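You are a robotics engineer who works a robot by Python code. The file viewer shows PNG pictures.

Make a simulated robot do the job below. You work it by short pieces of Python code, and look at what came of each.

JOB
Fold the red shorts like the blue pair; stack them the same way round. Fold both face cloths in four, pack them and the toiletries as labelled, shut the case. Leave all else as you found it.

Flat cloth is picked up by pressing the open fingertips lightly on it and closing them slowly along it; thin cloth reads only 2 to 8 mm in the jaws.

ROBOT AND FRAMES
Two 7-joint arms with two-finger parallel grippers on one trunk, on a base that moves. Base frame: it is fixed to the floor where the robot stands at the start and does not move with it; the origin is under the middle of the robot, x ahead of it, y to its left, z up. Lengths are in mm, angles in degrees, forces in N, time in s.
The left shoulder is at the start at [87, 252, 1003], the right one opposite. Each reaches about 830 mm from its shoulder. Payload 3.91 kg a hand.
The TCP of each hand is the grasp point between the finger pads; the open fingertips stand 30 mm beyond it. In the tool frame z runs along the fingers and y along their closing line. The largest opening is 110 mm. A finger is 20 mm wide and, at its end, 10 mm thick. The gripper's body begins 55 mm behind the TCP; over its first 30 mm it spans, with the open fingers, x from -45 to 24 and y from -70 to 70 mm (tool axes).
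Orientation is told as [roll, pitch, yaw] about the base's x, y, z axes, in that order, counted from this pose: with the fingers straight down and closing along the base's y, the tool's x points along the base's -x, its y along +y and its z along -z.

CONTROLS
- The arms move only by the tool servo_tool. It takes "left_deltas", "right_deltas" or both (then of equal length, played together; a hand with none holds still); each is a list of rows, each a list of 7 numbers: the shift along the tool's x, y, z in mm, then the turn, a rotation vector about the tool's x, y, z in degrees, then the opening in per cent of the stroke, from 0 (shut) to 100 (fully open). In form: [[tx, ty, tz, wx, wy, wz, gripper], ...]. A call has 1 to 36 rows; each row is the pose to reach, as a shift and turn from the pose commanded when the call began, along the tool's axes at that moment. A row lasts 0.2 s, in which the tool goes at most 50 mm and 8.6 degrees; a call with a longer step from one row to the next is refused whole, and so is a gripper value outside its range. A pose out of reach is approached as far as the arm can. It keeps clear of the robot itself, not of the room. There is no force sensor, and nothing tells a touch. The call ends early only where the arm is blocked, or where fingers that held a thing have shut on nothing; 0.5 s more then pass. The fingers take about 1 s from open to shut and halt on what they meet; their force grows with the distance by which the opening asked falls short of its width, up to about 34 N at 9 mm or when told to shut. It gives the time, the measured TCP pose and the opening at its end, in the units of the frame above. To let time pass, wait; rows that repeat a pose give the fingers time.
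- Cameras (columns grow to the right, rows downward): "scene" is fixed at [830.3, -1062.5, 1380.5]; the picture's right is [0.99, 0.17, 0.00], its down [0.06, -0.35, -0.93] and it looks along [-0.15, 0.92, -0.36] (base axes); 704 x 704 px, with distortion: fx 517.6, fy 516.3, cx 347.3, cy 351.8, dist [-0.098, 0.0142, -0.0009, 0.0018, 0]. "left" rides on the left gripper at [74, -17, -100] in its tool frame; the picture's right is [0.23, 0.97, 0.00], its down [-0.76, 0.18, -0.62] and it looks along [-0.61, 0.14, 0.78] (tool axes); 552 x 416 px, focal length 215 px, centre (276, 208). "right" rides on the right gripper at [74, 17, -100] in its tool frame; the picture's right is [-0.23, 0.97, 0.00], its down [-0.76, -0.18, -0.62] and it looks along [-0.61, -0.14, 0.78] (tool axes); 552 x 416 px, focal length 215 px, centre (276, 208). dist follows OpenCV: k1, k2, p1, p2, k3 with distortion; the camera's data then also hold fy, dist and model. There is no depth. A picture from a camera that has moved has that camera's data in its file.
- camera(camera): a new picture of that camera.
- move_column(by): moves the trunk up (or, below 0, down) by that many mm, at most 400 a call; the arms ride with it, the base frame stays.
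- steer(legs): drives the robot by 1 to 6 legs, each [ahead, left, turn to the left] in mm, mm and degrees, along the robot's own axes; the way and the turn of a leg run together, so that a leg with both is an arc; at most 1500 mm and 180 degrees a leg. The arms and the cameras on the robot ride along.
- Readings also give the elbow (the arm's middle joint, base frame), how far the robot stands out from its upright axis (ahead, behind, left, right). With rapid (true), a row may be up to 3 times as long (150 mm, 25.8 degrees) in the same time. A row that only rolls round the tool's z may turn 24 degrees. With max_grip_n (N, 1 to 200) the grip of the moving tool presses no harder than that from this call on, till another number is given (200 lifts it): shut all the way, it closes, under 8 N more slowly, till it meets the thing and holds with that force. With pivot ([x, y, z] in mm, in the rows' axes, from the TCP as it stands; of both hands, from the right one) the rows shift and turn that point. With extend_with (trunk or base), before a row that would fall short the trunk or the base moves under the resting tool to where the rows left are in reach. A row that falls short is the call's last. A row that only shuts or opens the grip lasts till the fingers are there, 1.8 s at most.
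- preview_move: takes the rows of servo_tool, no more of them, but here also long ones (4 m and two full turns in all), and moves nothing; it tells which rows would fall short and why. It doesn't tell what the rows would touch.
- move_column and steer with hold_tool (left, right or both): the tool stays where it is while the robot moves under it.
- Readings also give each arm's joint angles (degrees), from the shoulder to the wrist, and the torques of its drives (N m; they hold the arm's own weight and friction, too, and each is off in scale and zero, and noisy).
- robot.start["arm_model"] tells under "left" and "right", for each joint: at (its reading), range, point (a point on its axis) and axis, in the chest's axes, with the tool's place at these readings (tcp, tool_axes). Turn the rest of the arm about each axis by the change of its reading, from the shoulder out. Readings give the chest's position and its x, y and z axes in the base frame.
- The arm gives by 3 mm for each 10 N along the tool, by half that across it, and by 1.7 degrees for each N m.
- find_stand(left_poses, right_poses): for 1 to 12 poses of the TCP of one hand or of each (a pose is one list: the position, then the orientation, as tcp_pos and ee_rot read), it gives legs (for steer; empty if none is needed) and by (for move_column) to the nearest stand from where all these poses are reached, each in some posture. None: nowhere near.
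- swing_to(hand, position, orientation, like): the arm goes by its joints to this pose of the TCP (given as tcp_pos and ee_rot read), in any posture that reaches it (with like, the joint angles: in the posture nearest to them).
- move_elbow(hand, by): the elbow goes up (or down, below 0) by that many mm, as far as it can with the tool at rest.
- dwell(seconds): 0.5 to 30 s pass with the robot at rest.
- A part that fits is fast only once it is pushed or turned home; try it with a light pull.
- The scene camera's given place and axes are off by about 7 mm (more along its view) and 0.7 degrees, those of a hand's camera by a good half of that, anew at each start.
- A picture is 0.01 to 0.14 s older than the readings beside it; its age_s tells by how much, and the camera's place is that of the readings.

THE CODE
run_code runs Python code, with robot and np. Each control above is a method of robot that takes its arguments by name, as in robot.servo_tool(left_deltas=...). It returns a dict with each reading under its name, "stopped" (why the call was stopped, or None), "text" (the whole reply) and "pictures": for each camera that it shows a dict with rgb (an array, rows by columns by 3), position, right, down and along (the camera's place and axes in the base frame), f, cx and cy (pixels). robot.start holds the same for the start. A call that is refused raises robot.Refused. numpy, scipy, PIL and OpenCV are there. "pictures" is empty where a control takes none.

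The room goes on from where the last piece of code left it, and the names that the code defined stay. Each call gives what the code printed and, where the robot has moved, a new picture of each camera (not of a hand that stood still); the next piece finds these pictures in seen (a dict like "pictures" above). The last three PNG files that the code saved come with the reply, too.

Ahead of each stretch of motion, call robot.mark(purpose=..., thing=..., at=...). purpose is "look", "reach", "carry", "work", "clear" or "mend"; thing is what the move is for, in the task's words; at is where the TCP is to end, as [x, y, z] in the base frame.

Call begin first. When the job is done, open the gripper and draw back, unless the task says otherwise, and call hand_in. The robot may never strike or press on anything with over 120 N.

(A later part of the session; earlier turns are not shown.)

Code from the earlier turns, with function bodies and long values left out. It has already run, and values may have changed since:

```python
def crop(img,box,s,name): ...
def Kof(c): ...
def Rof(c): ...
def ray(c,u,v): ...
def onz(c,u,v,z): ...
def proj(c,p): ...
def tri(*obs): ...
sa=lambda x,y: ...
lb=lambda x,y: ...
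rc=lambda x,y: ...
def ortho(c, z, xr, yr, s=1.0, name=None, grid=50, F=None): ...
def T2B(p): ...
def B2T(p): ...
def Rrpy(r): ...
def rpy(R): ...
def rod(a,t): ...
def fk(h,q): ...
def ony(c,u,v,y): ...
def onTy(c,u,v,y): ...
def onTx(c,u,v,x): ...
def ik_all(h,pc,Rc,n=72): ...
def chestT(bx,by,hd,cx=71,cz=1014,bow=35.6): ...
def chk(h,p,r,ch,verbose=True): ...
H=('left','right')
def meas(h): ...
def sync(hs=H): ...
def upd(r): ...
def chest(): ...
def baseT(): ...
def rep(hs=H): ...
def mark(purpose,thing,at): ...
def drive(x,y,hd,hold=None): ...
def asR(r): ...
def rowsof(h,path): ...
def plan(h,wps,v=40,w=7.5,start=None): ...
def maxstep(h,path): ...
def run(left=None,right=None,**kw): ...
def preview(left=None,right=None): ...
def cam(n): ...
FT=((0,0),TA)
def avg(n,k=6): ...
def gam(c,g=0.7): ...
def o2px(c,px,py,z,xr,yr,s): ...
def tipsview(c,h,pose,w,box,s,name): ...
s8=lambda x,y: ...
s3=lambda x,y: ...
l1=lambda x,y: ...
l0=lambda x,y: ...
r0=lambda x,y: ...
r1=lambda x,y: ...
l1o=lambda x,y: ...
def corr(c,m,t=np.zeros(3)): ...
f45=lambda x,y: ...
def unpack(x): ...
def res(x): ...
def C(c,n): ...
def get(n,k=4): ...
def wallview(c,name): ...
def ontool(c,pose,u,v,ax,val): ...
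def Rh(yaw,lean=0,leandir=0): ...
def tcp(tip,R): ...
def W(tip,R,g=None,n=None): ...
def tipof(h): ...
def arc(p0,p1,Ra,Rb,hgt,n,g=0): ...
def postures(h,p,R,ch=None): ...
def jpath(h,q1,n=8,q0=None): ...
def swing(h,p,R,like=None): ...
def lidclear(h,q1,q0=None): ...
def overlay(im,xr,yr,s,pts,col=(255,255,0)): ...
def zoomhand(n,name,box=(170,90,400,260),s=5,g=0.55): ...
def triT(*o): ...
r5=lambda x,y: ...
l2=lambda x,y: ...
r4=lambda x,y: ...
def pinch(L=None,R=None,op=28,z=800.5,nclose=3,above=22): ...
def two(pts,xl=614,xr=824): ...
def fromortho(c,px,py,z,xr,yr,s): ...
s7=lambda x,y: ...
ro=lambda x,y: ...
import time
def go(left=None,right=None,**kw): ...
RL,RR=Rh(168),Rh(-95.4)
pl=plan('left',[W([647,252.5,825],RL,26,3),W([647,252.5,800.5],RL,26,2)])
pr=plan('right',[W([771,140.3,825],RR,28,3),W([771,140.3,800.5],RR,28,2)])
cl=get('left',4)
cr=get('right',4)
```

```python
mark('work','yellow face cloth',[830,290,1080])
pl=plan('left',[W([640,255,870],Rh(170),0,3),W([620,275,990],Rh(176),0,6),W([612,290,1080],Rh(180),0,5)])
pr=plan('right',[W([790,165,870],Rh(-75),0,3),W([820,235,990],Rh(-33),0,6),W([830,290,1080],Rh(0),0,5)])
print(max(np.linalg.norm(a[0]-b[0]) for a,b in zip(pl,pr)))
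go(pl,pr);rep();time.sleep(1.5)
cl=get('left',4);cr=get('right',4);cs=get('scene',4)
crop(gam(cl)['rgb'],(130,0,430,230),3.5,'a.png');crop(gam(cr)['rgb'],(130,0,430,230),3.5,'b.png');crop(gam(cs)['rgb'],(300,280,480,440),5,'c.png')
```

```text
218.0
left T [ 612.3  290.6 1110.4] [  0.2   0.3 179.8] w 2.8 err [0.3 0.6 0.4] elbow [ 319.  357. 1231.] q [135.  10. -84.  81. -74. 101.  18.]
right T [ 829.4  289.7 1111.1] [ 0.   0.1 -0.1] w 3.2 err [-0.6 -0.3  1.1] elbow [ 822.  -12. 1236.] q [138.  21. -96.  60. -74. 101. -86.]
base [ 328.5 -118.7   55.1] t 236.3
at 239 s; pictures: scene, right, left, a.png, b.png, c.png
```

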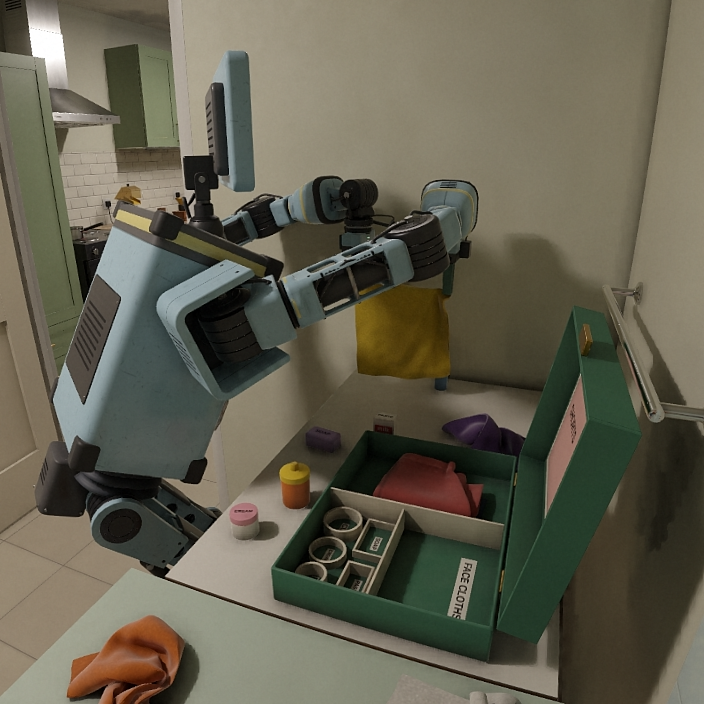

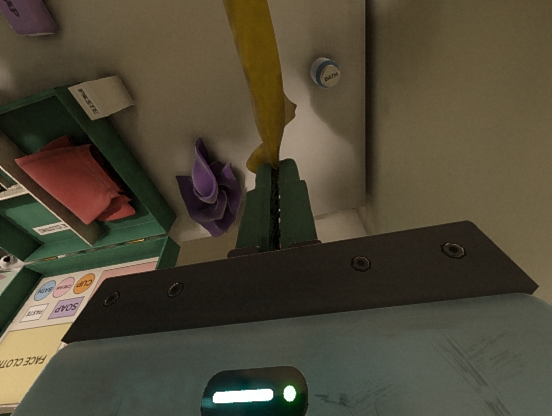

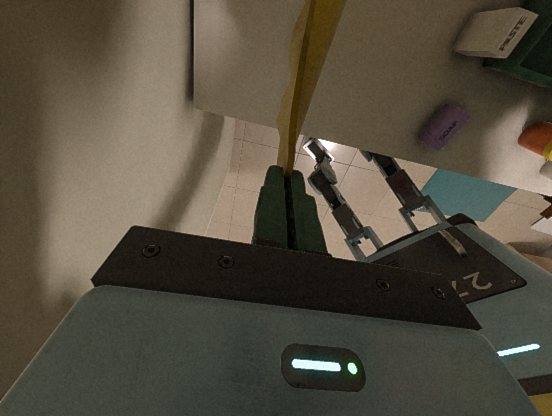

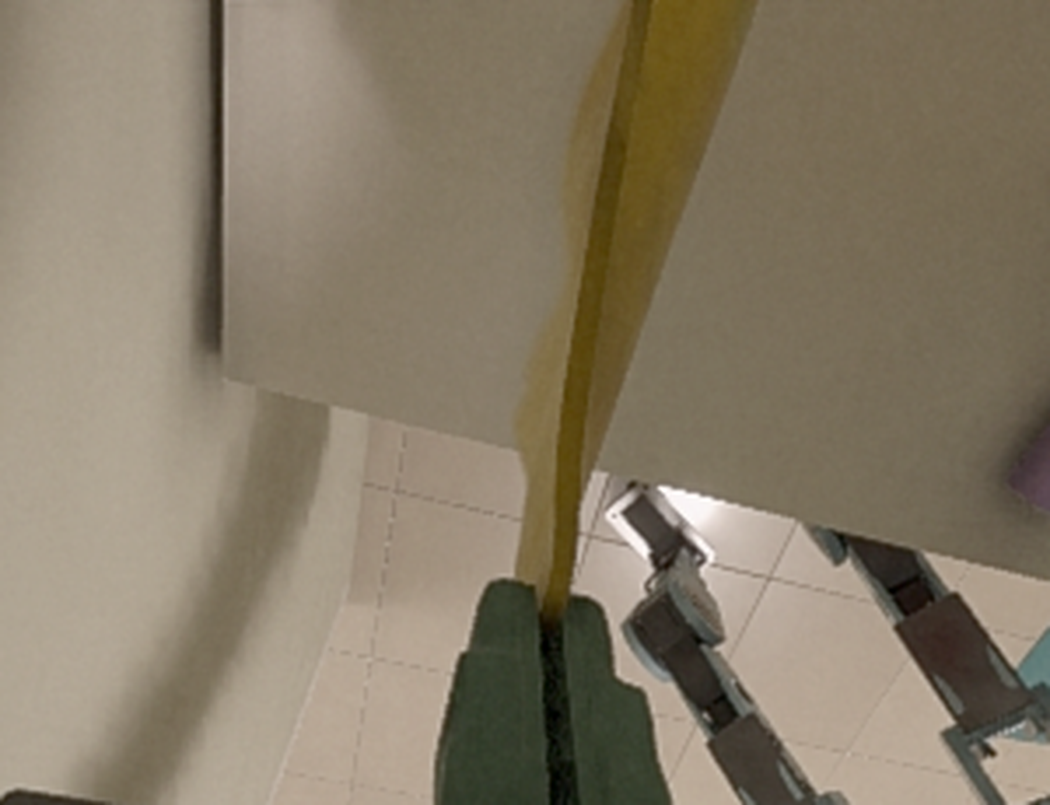

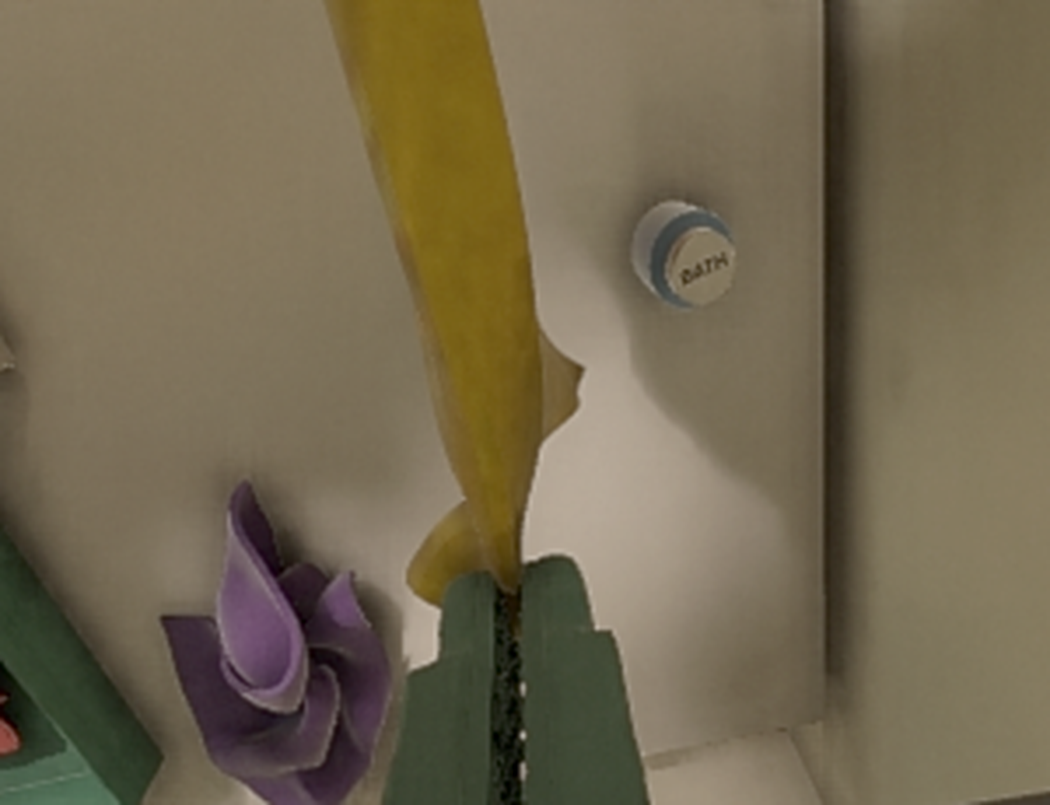

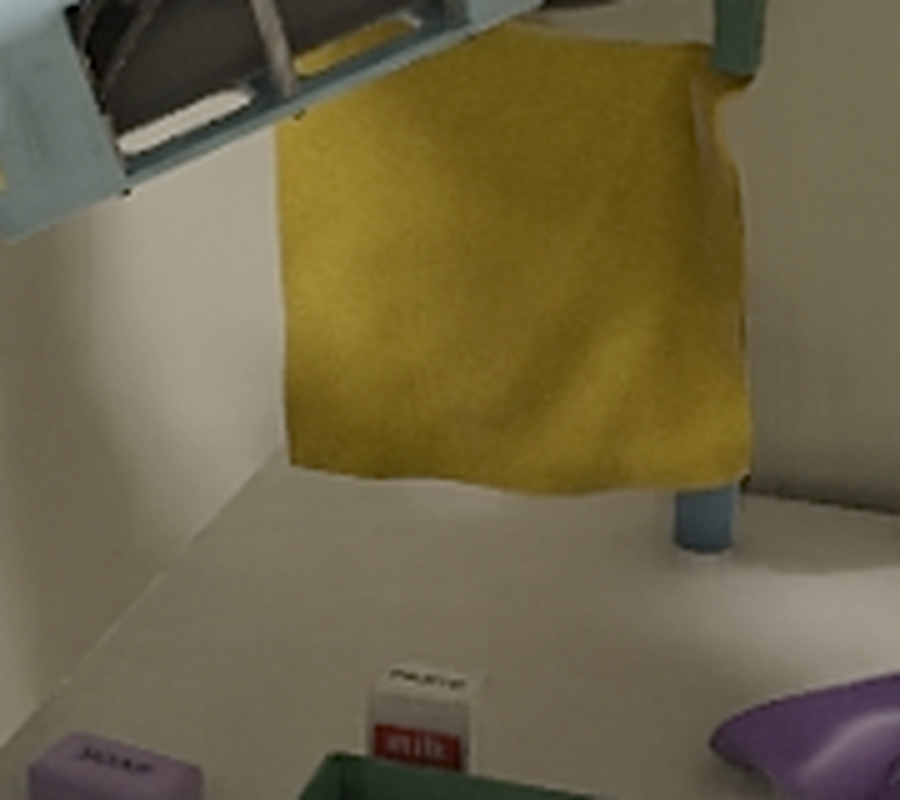

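```python
print(onTy(cs,300+290/5,280+463/5,293),onTy(cs,300+550/5,280+492/5,293),onTy(cs,300+745/5,280+480/5,300))
def two(pts,xl=612,xr=830,yl=180,yr=0):
    return (plan('left',[W([xl,y,z],Rh(yl,abs(l),90*np.sign(l)),g,n) for y,z,l,g,n in pts]),
            plan('right',[W([xr,y,z],Rh(yr,abs(l),90*np.sign(l)),g,n) for y,z,l,g,n in pts]))
mark('work','yellow face cloth',[830,118,916])
pl,pr=two([(262,1048,0,0,2),(210,1020,0,0,3),(163,970,0,0,3),(118,918,0,0,4)])
go(pl,pr);rep();time.sleep(1)
cl=get('left',4);cr=get('right',4);cs=get('scene',4)
ortho(gam(cl),804,(560,760),(60,320),4,'a.png',F=FT);ortho(gam(cr),804,(700,900),(60,320),4,'b.png',F=FT);crop(gam(cs)['rgb'],(300,320,480,450),5,'c.png')
```

```text
[609.7 293.  839.7] [750.4 293.  843.8] [847.9 300.  861.8]
left T [612.6 117.5 948.9] [  0.1   0.2 179.8] w 2.8 err [ 0.6 -0.5  0.9] elbow [ 386.  326. 1165.] q [125.  -2. -94. 102. -84.  84.  48.]
right T [829.8 117.3 948.2] [ 0.2 -0.2 -0.1] w 3.2 err [-0.2 -0.7  0.2] elbow [ 905. -181. 1169.] q [ 131.   55. -105.  111.  -85.   84.  -70.]
base [ 328.6 -118.7   55.1] t 241.6
at 242 s; pictures: scene, right, left, a.png, b.png, c.png
```

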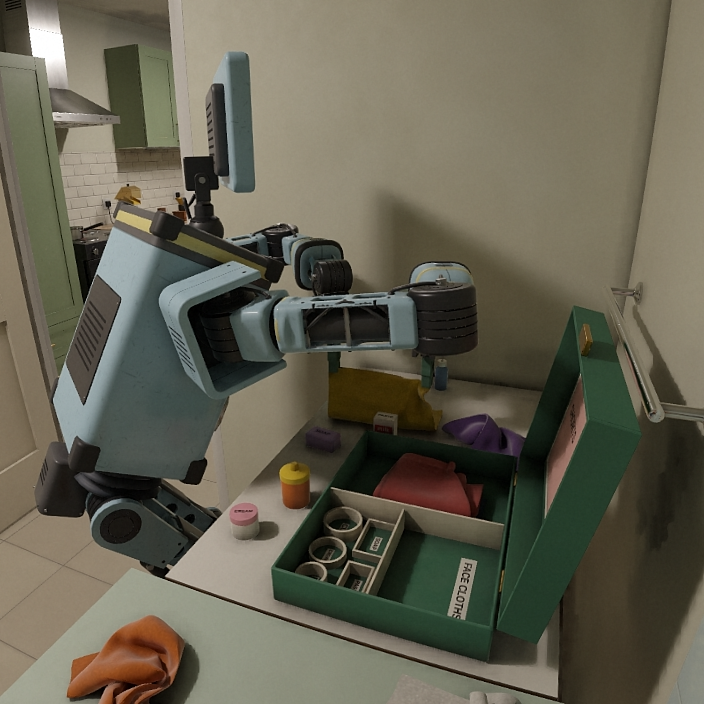

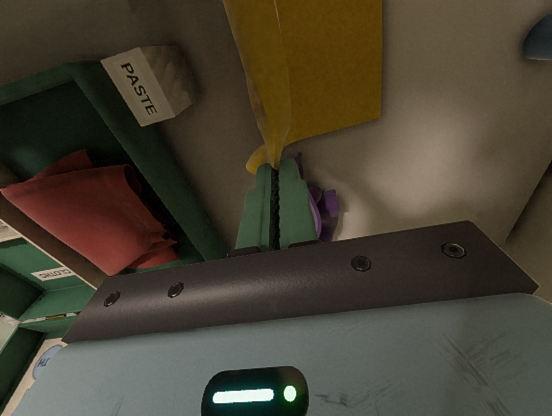

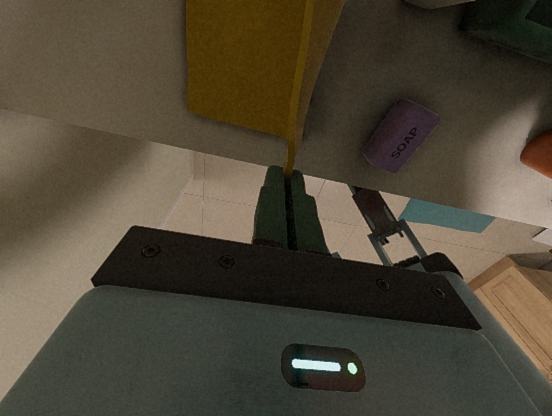

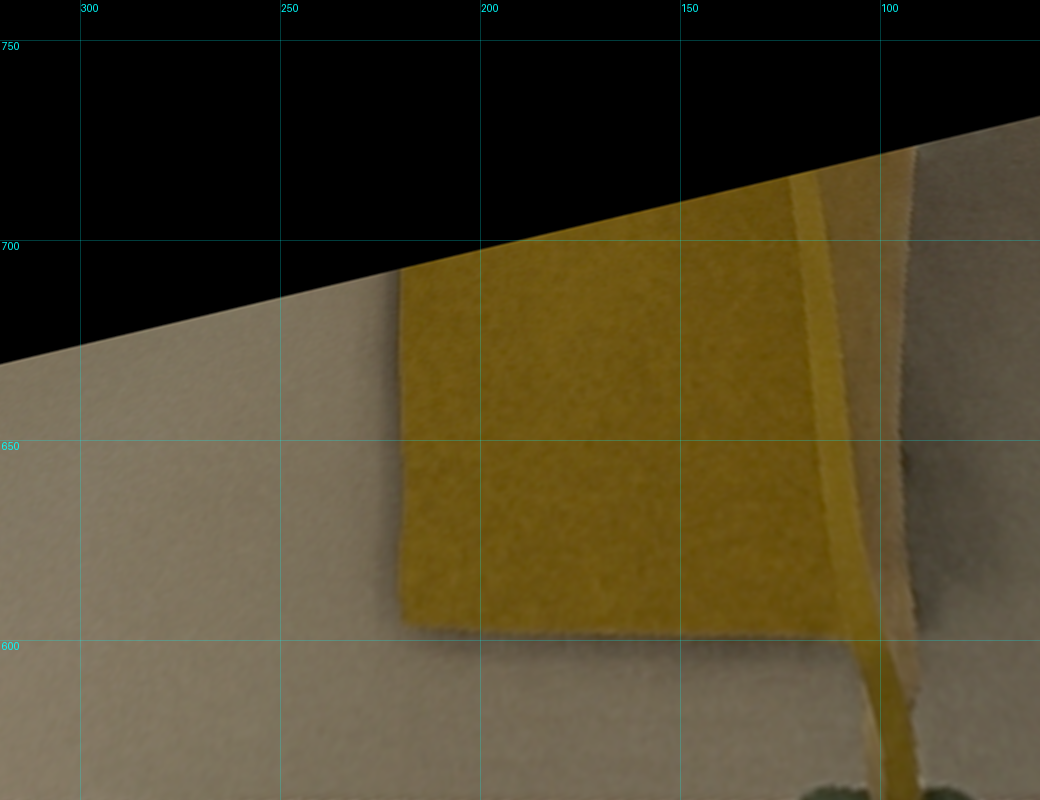

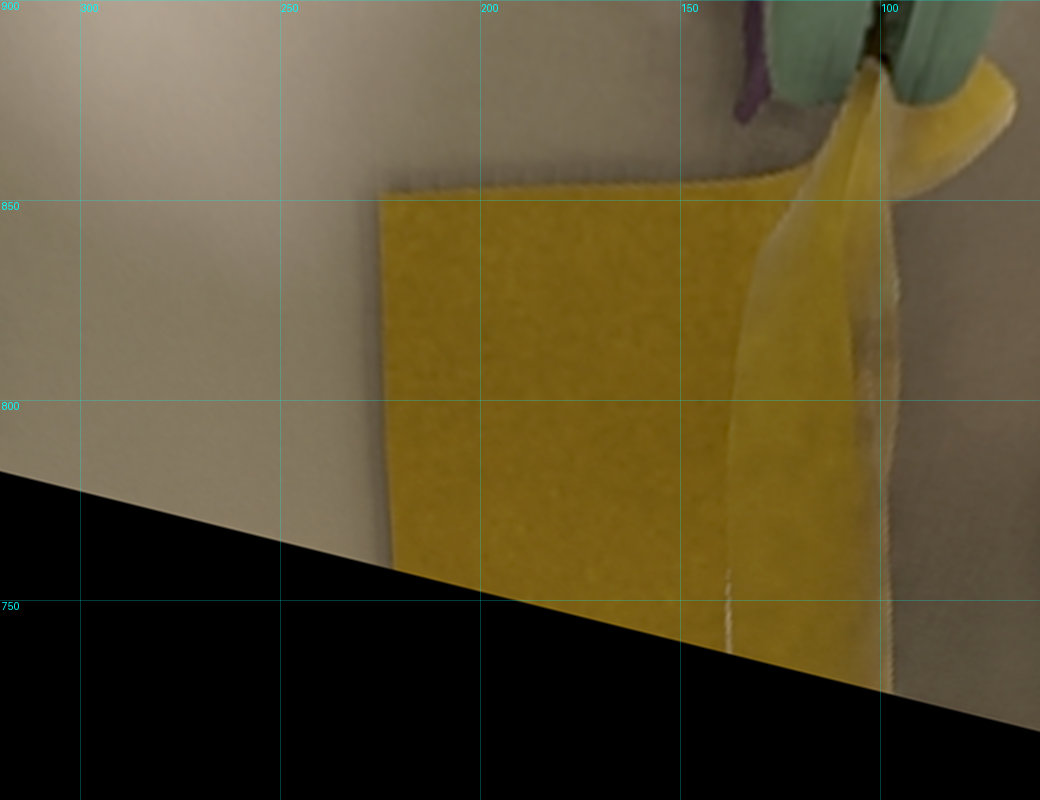

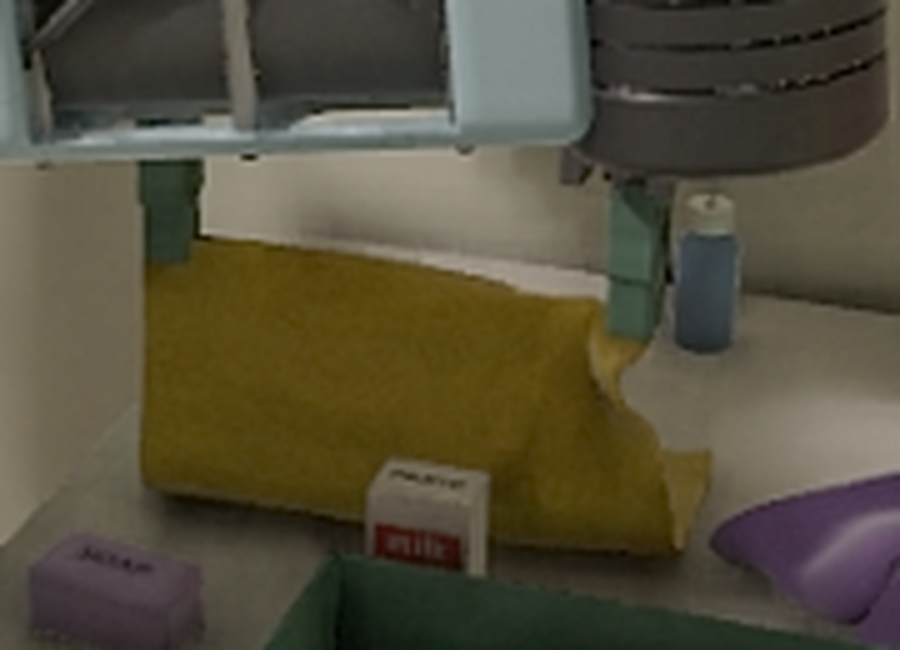

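```python
mark('work','yellow face cloth',[837,211,814])
P=[(146,887,12,2),(180,849,26,3),(209,815,38,3)]
pl=plan('left',[W([613,y-1,z],Rh(180,l,90),0,n) for y,z,l,n in P])
pr=plan('right',[W([837,y+2,z],Rh(0,l,90),0,n) for y,z,l,n in P])
go(pl,pr);rep();time.sleep(.5)
cl=get('left',4);cr=get('right',4);cs=get('scene',4)
ortho(gam(cl),808,(560,760),(60,320),4,'a.png',F=FT);ortho(gam(cr),808,(700,900),(60,320),4,'b.png',F=FT);crop(gam(cs)['rgb'],(300,320,480,450),5,'c.png')
```

```text
left T [614.1 227.3 838.8] [  37.9    0.4 -179.7] w 2.4 err [1.1 0.8 0.2] elbow [ 307.  365. 1028.] q [100.  13. -88.  77. -68.  79.   4.]
right T [835.1 230.5 839.1] [-38.    0.1   0.3] w 2.8 err [-1.9  1.   0.5] elbow [ 768.   60. 1079.] q [ 111.    6. -113.   35.  -78.  109.  -98.]
base [ 328.6 -118.6   55.1] t 244.4
at 244 s; pictures: scene, right, left, a.png, b.png, c.png
```

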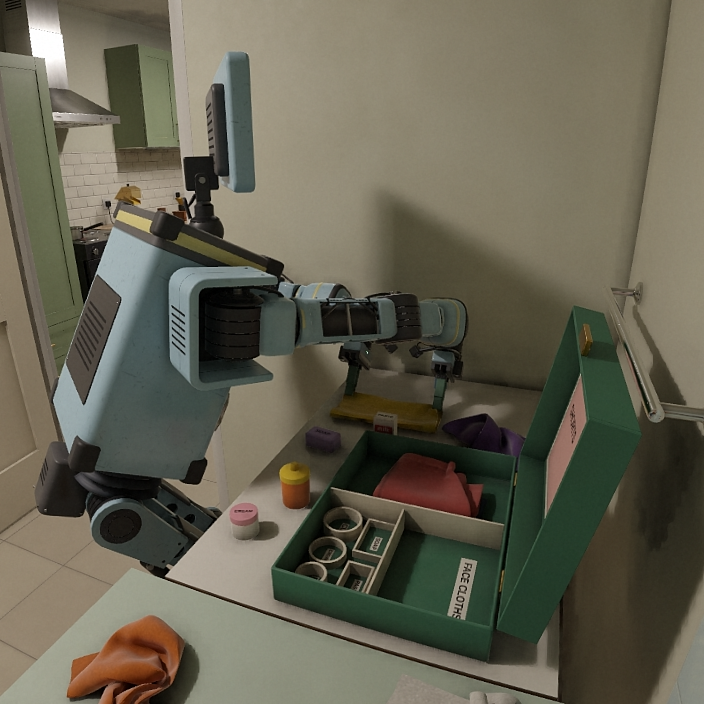

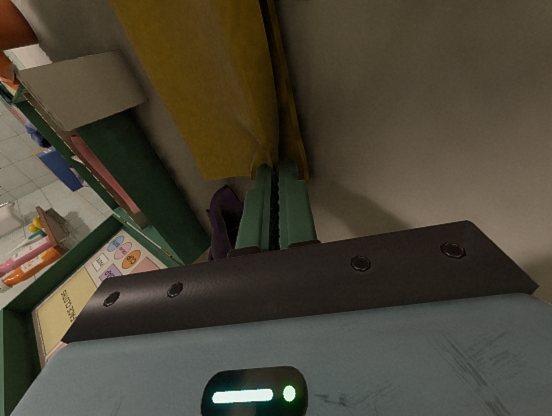

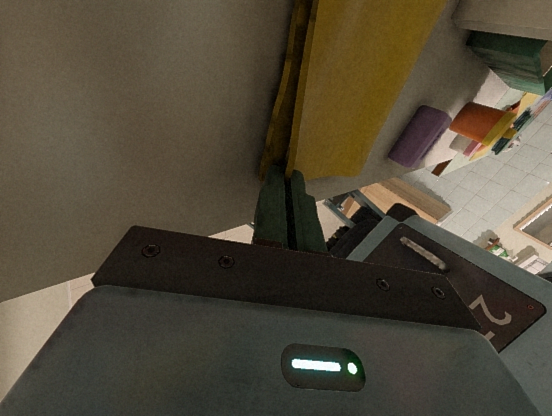

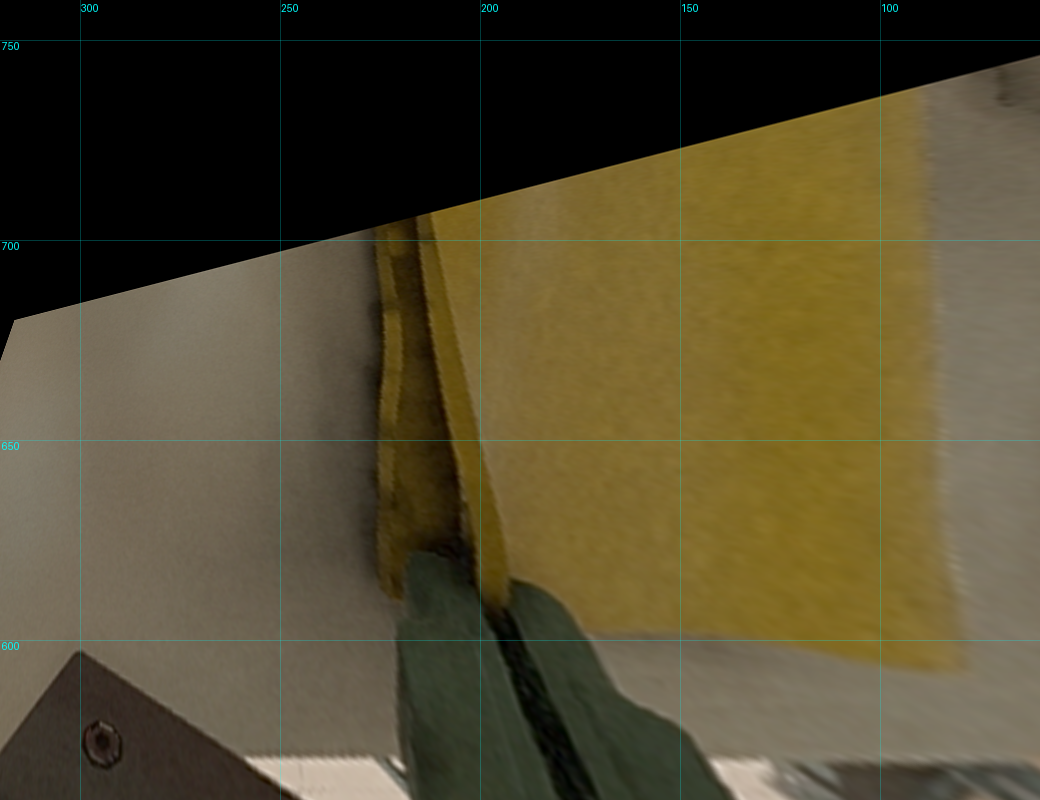

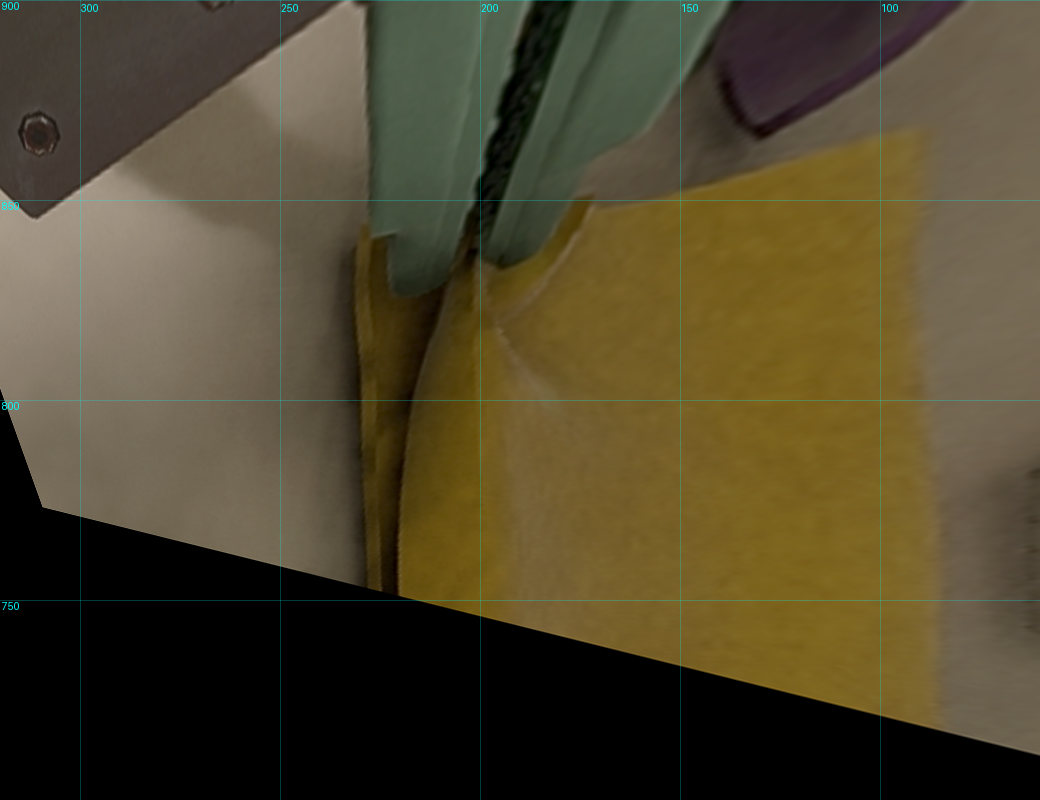

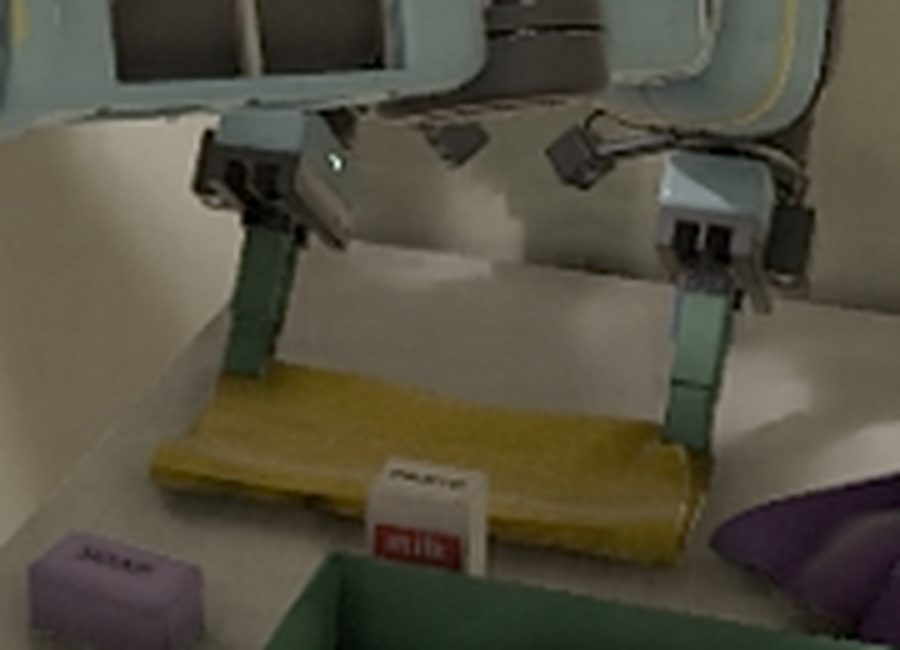

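```python
mark('clear','yellow face cloth',[842,170,900])
u=np.array([0,np.sin(np.radians(38)),np.cos(np.radians(38))])
tl=np.array([613,209,815.]);tr=np.array([837,212,815.])
pl=plan('left',[W(tl+3*u,Rh(180,38,90),14,1),W(tl+35*u,Rh(180,36,90),18,2),W([600,245,920],Rh(180,15,90),28,3),W([585,245,1010],Rh(180),30,3)])
pr=plan('right',[W(tr+3*u,Rh(0,38,90),14,1),W(tr+35*u,Rh(0,36,90),18,2),W([838,215,905],Rh(-15,20,90),28,4),W([835,175,920],Rh(-90),36,10)])
go(pl,pr);rep();time.sleep(.5)
cl=get('left',4);cr=get('right',4);cs=get('scene',4)
ortho(gam(cl),808,(560,760),(60,320),4,'a.png',F=FT);ortho(gam(cr),808,(580,940),(60,320),3,'b.png',F=FT);crop(gam(cs)['rgb'],(300,320,480,450),5,'c.png')
```

```text
left T [ 585.4  245.5 1040. ] [   0.2    0.1 -179.9] w 31.2 err [0.4 0.5 0. ] elbow [ 304.  373. 1205.] q [131.  14. -88.  98. -76.  93.  30.]
right T [835.1 175.1 950.2] [  0.    0.2 -89.9] w 34.8 err [0.1 0.1 0.2] elbow [ 891. -125. 1191.] q [ 134.   44. -111.   99.  -79.   79.   16.]
base [ 328.6 -118.7   55.1] t 248.5
at 248 s; pictures: scene, right, left, a.png, b.png, c.png
```

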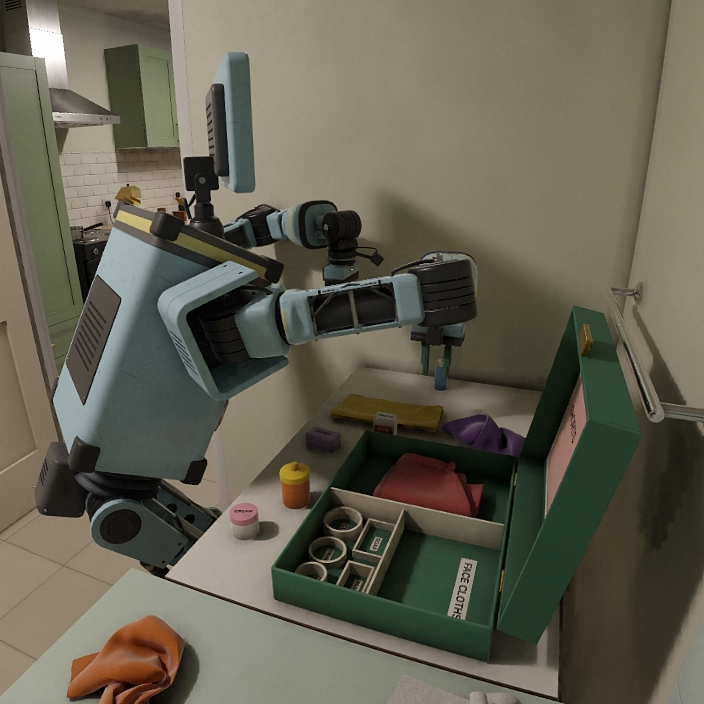

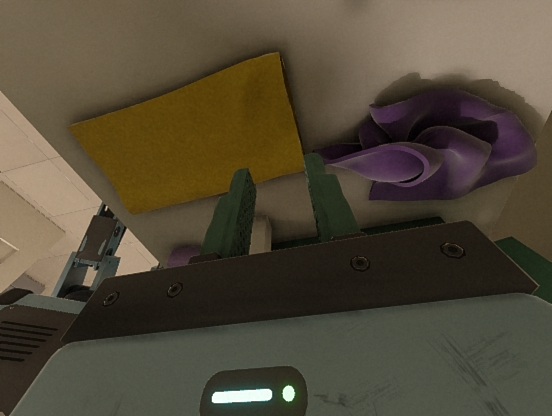

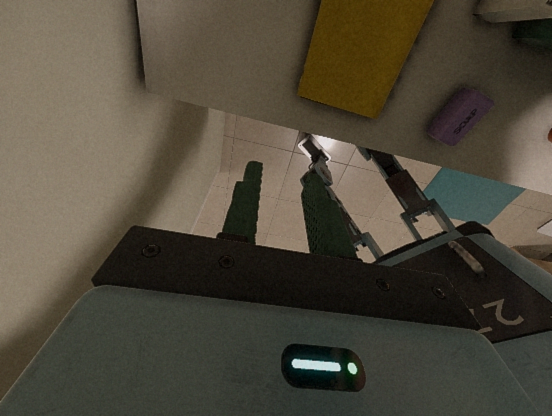

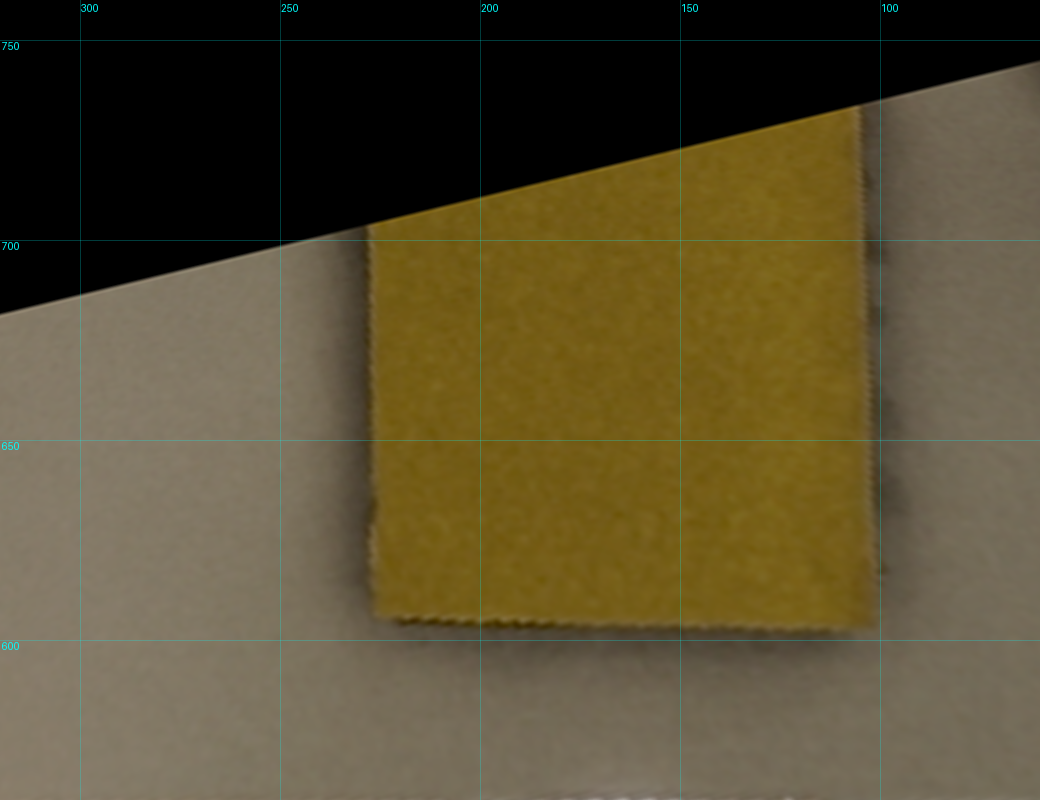

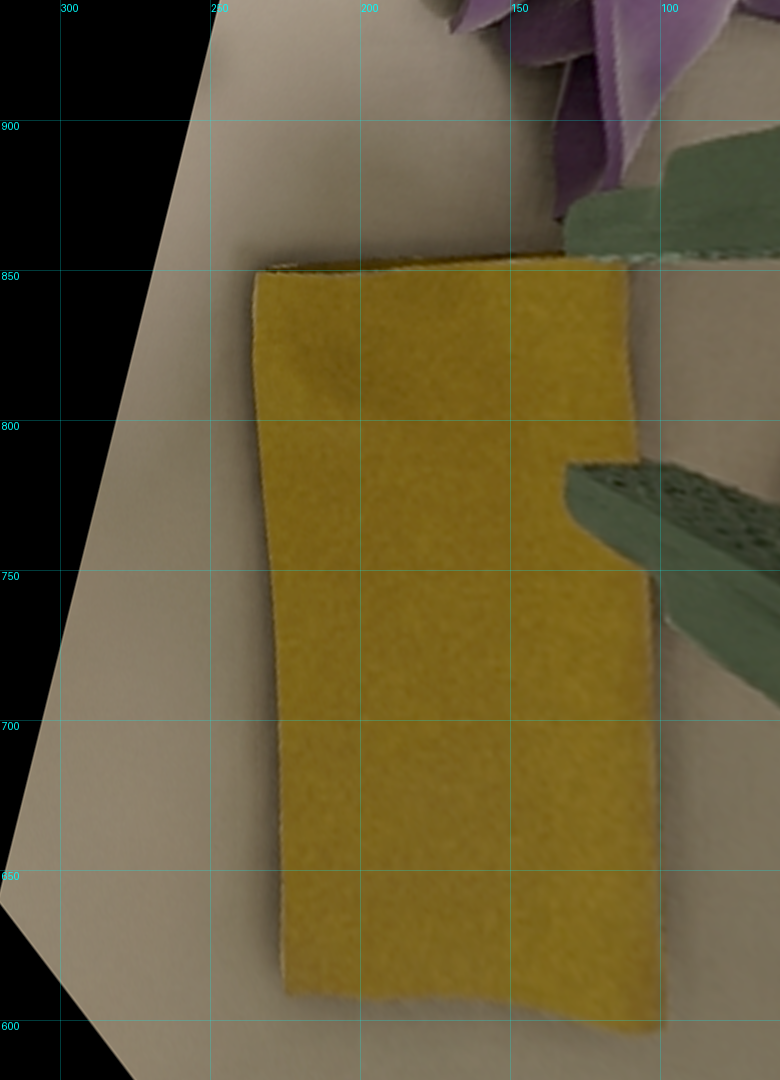

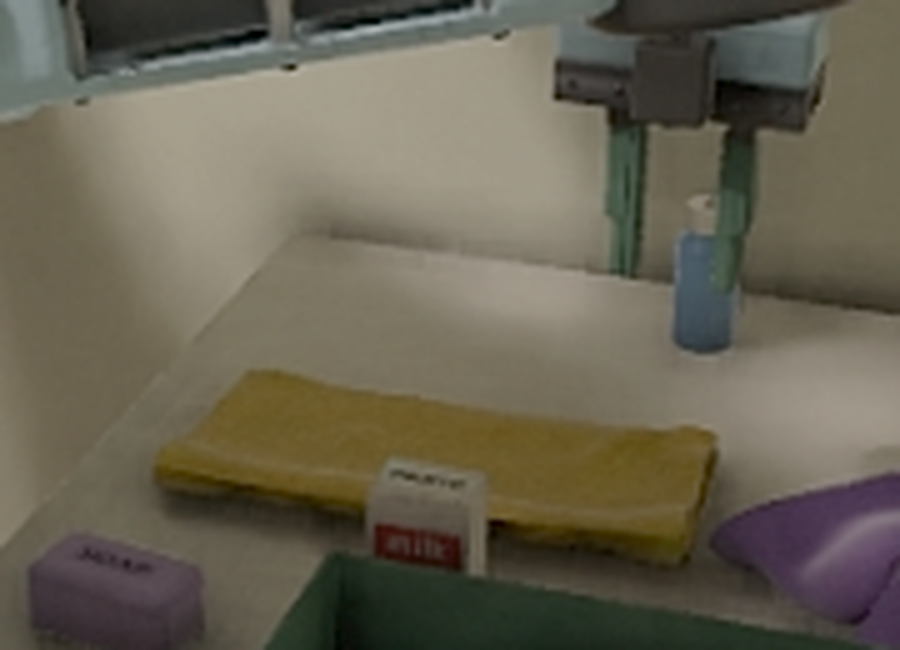

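```python
mark('reach','yellow face cloth',[840,180,800.5])
RR=Rh(-88)
go(None,plan('right',[W([840,180,830],RR,38,3),W([840,180,801],RR,38,2)]));print(tipof('right'))
run(None,plan('right',[W([840,180,801],RR,0,3)]));rep(['right'])
cr=get('right',4);crop(gam(cr)['rgb'],(130,20,430,260),3.5,'b.png')
```

```text
[839.8 180.4 805.3]
right T [839.3 181.3 835.4] [ -0.1   0.4 -88. ] w 8.8 err [-0.7  1.3  4.4] elbow [ 891. -102. 1139.] q [ 123.   41. -115.   94.  -87.   68.   14.]
base [ 328.6 -118.7   55.1] t 256.0
at 256 s; pictures: scene, right, b.png
```

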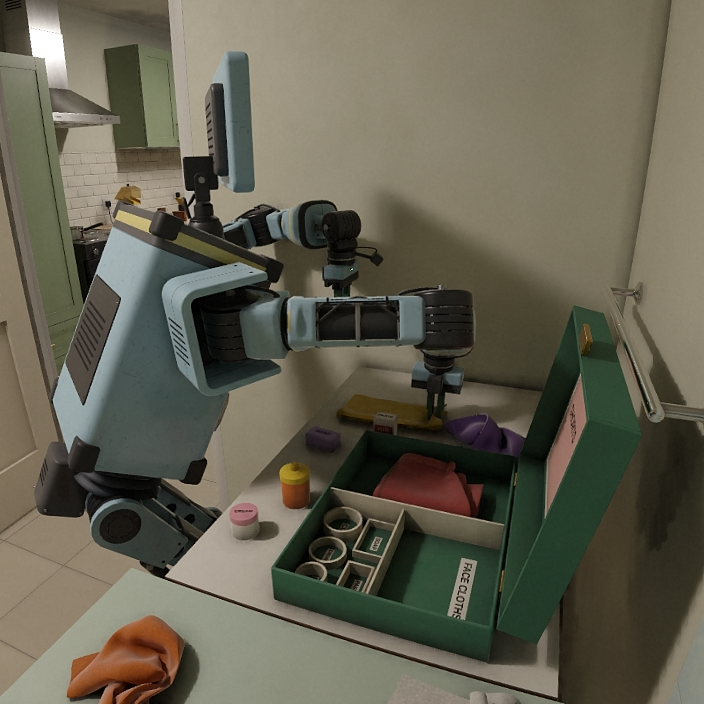

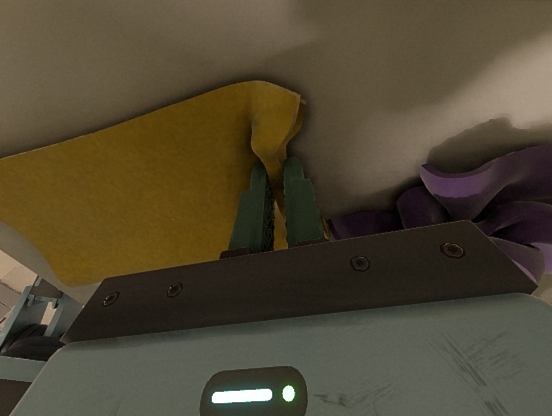

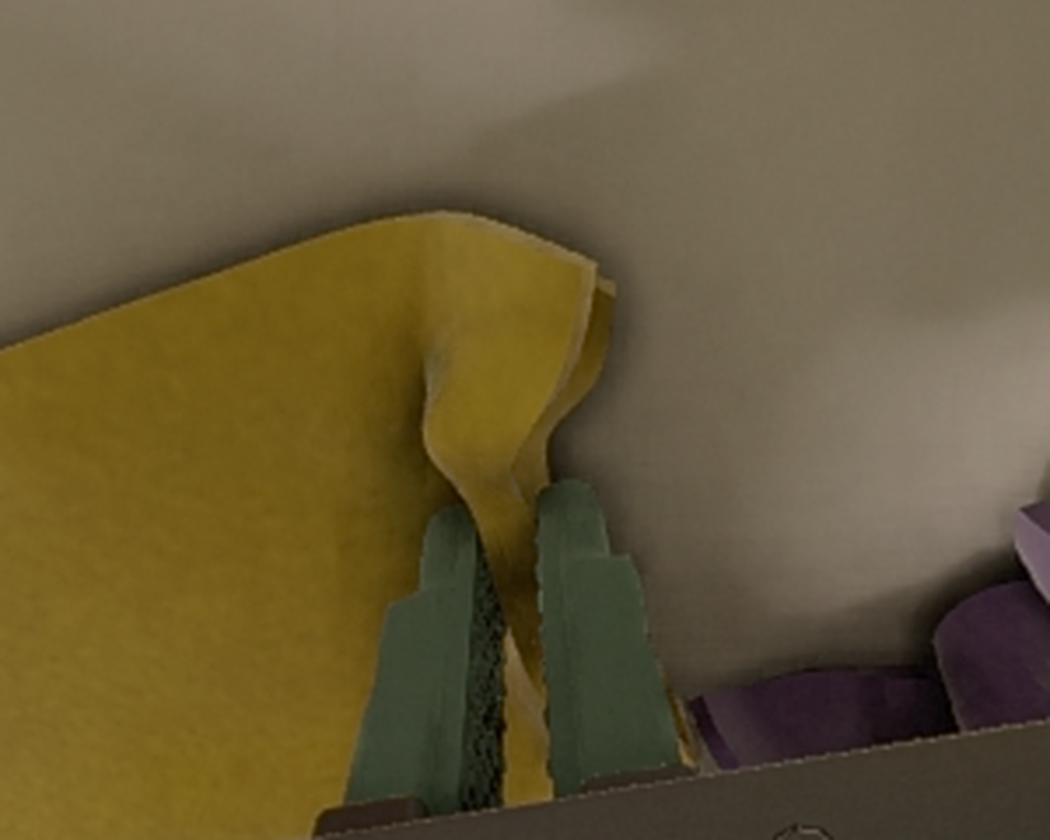

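```python
mark('carry','yellow face cloth',[950,-250,1100])
pr=plan('right',[W([835,180,850],Rh(-88),0,2),W([830,180,990],Rh(-70),0,4),W([850,185,1100],Rh(-35),0,5),W([865,195,1145],Rh(10),0,6)])
go(None,pr);rep(['right'])
cs=get('scene',2);crop(gam(cs)['rgb'],(350,230,530,430),4,'a.png')
cr=get('right',2);crop(gam(cr)['rgb'],(130,20,430,260),3.5,'b.png')
```

```text
right T [ 865.1  194.9 1176. ] [ 0.1  0.2 10. ] w 8.0 err [ 0.1 -0.1  1. ] elbow [ 859.  -95. 1260.] q [145.  35. -94.  73. -72. 108. -96.]
base [ 328.6 -118.7   55.1] t 259.8
at 261 s; pictures: scene, right, a.png, b.png
```

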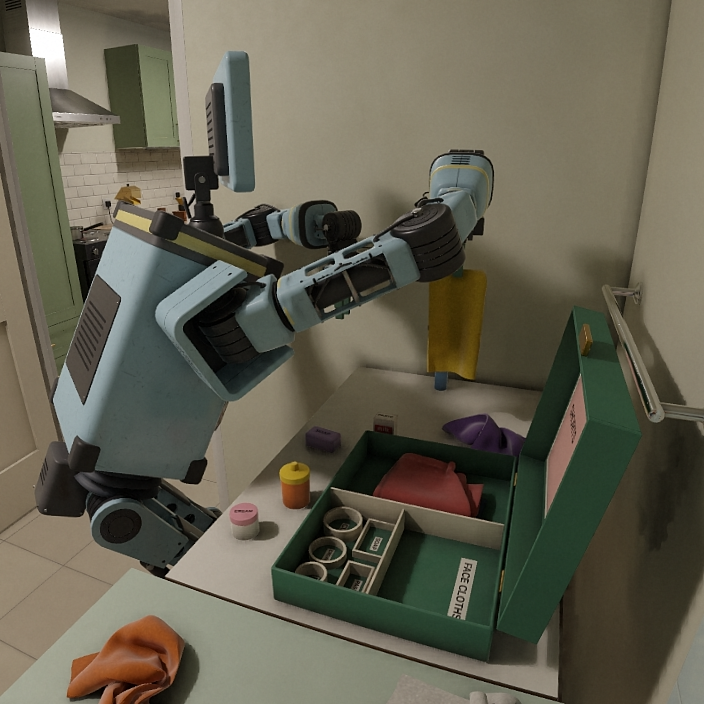

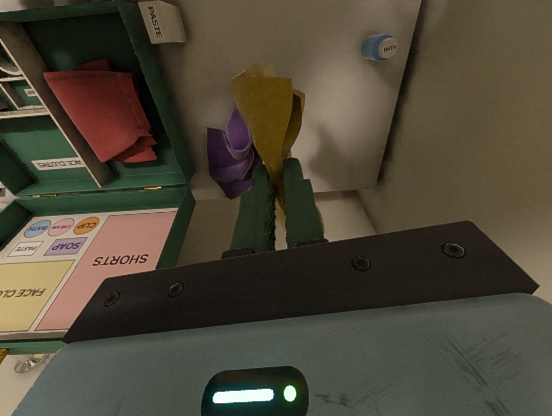

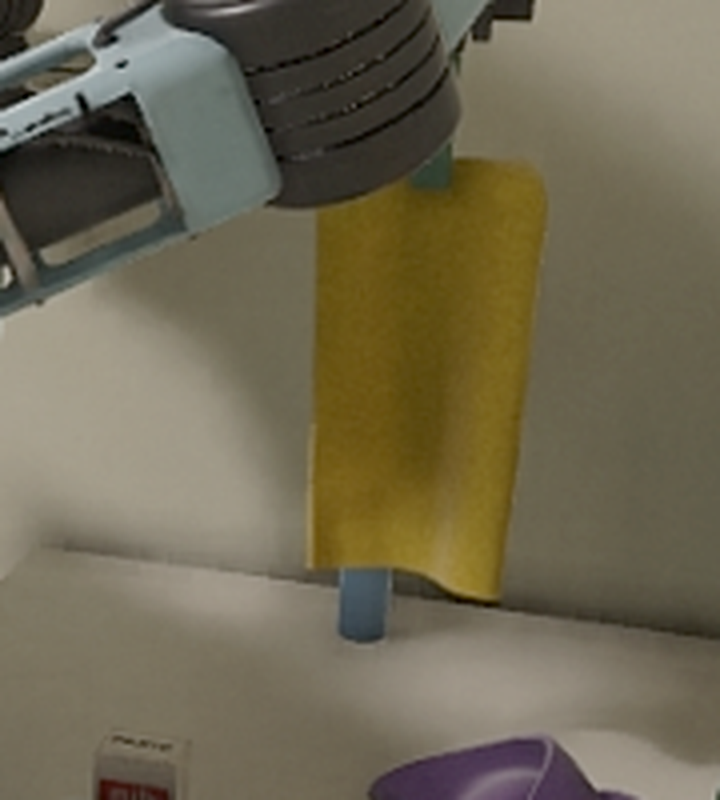

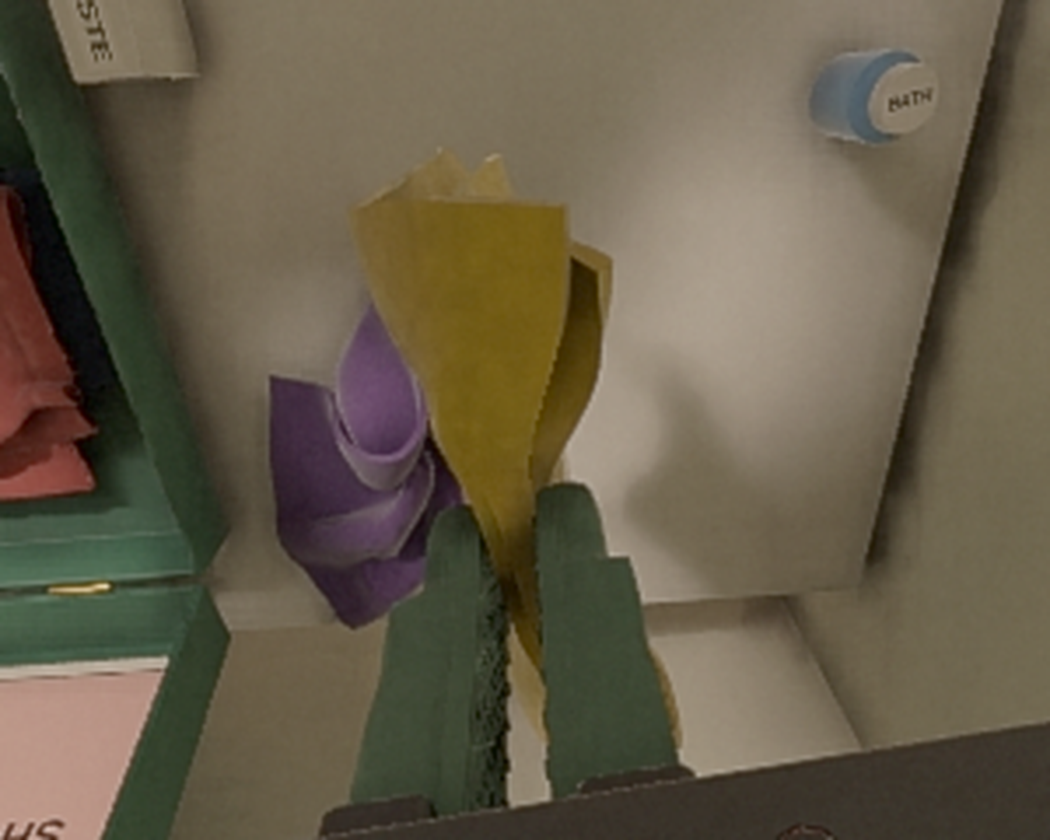

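```python
drive(329,-118,10);rep()
pr=plan('right',[W([955,-262,1120],Rh(0),0,6)])
go(None,pr);time.sleep(2)
cs=get('scene',4);crop(gam(cs)['rgb'],(330,300,560,660),3,'a.png')
cr=get('right',4);crop(gam(cr)['rgb'],(100,0,460,260),3,'b.png')
rep(['right'])
```

```text
left T [ 767.8  -40.9 1040.2] [  0.2   0.1 135. ] w 31.2 err [0. 0. 0.] elbow [ 660.  248. 1206.] q [131.  14. -88.  98. -76.  93.  30.]
right T [ 929.6 -274.6 1175.7] [  0.1   0.1 -35. ] w 7.6 err [0. 0. 0.] elbow [ 720. -475. 1260.] q [145.  36. -94.  73. -72. 108. -96.]
base [ 330.9 -117.5   10. ] t 264.0
right T [ 955.  -262.3 1149.6] [-0.2  0.2  0.1] w 7.6 err [-0.  -0.3 -0.4] elbow [ 735. -455. 1242.] q [ 140.   32.  -91.   67.  -76.  108. -133.]
base [ 330.9 -117.5   10. ] t 265.8
at 269 s; pictures: scene, right, left, a.png, b.png
```

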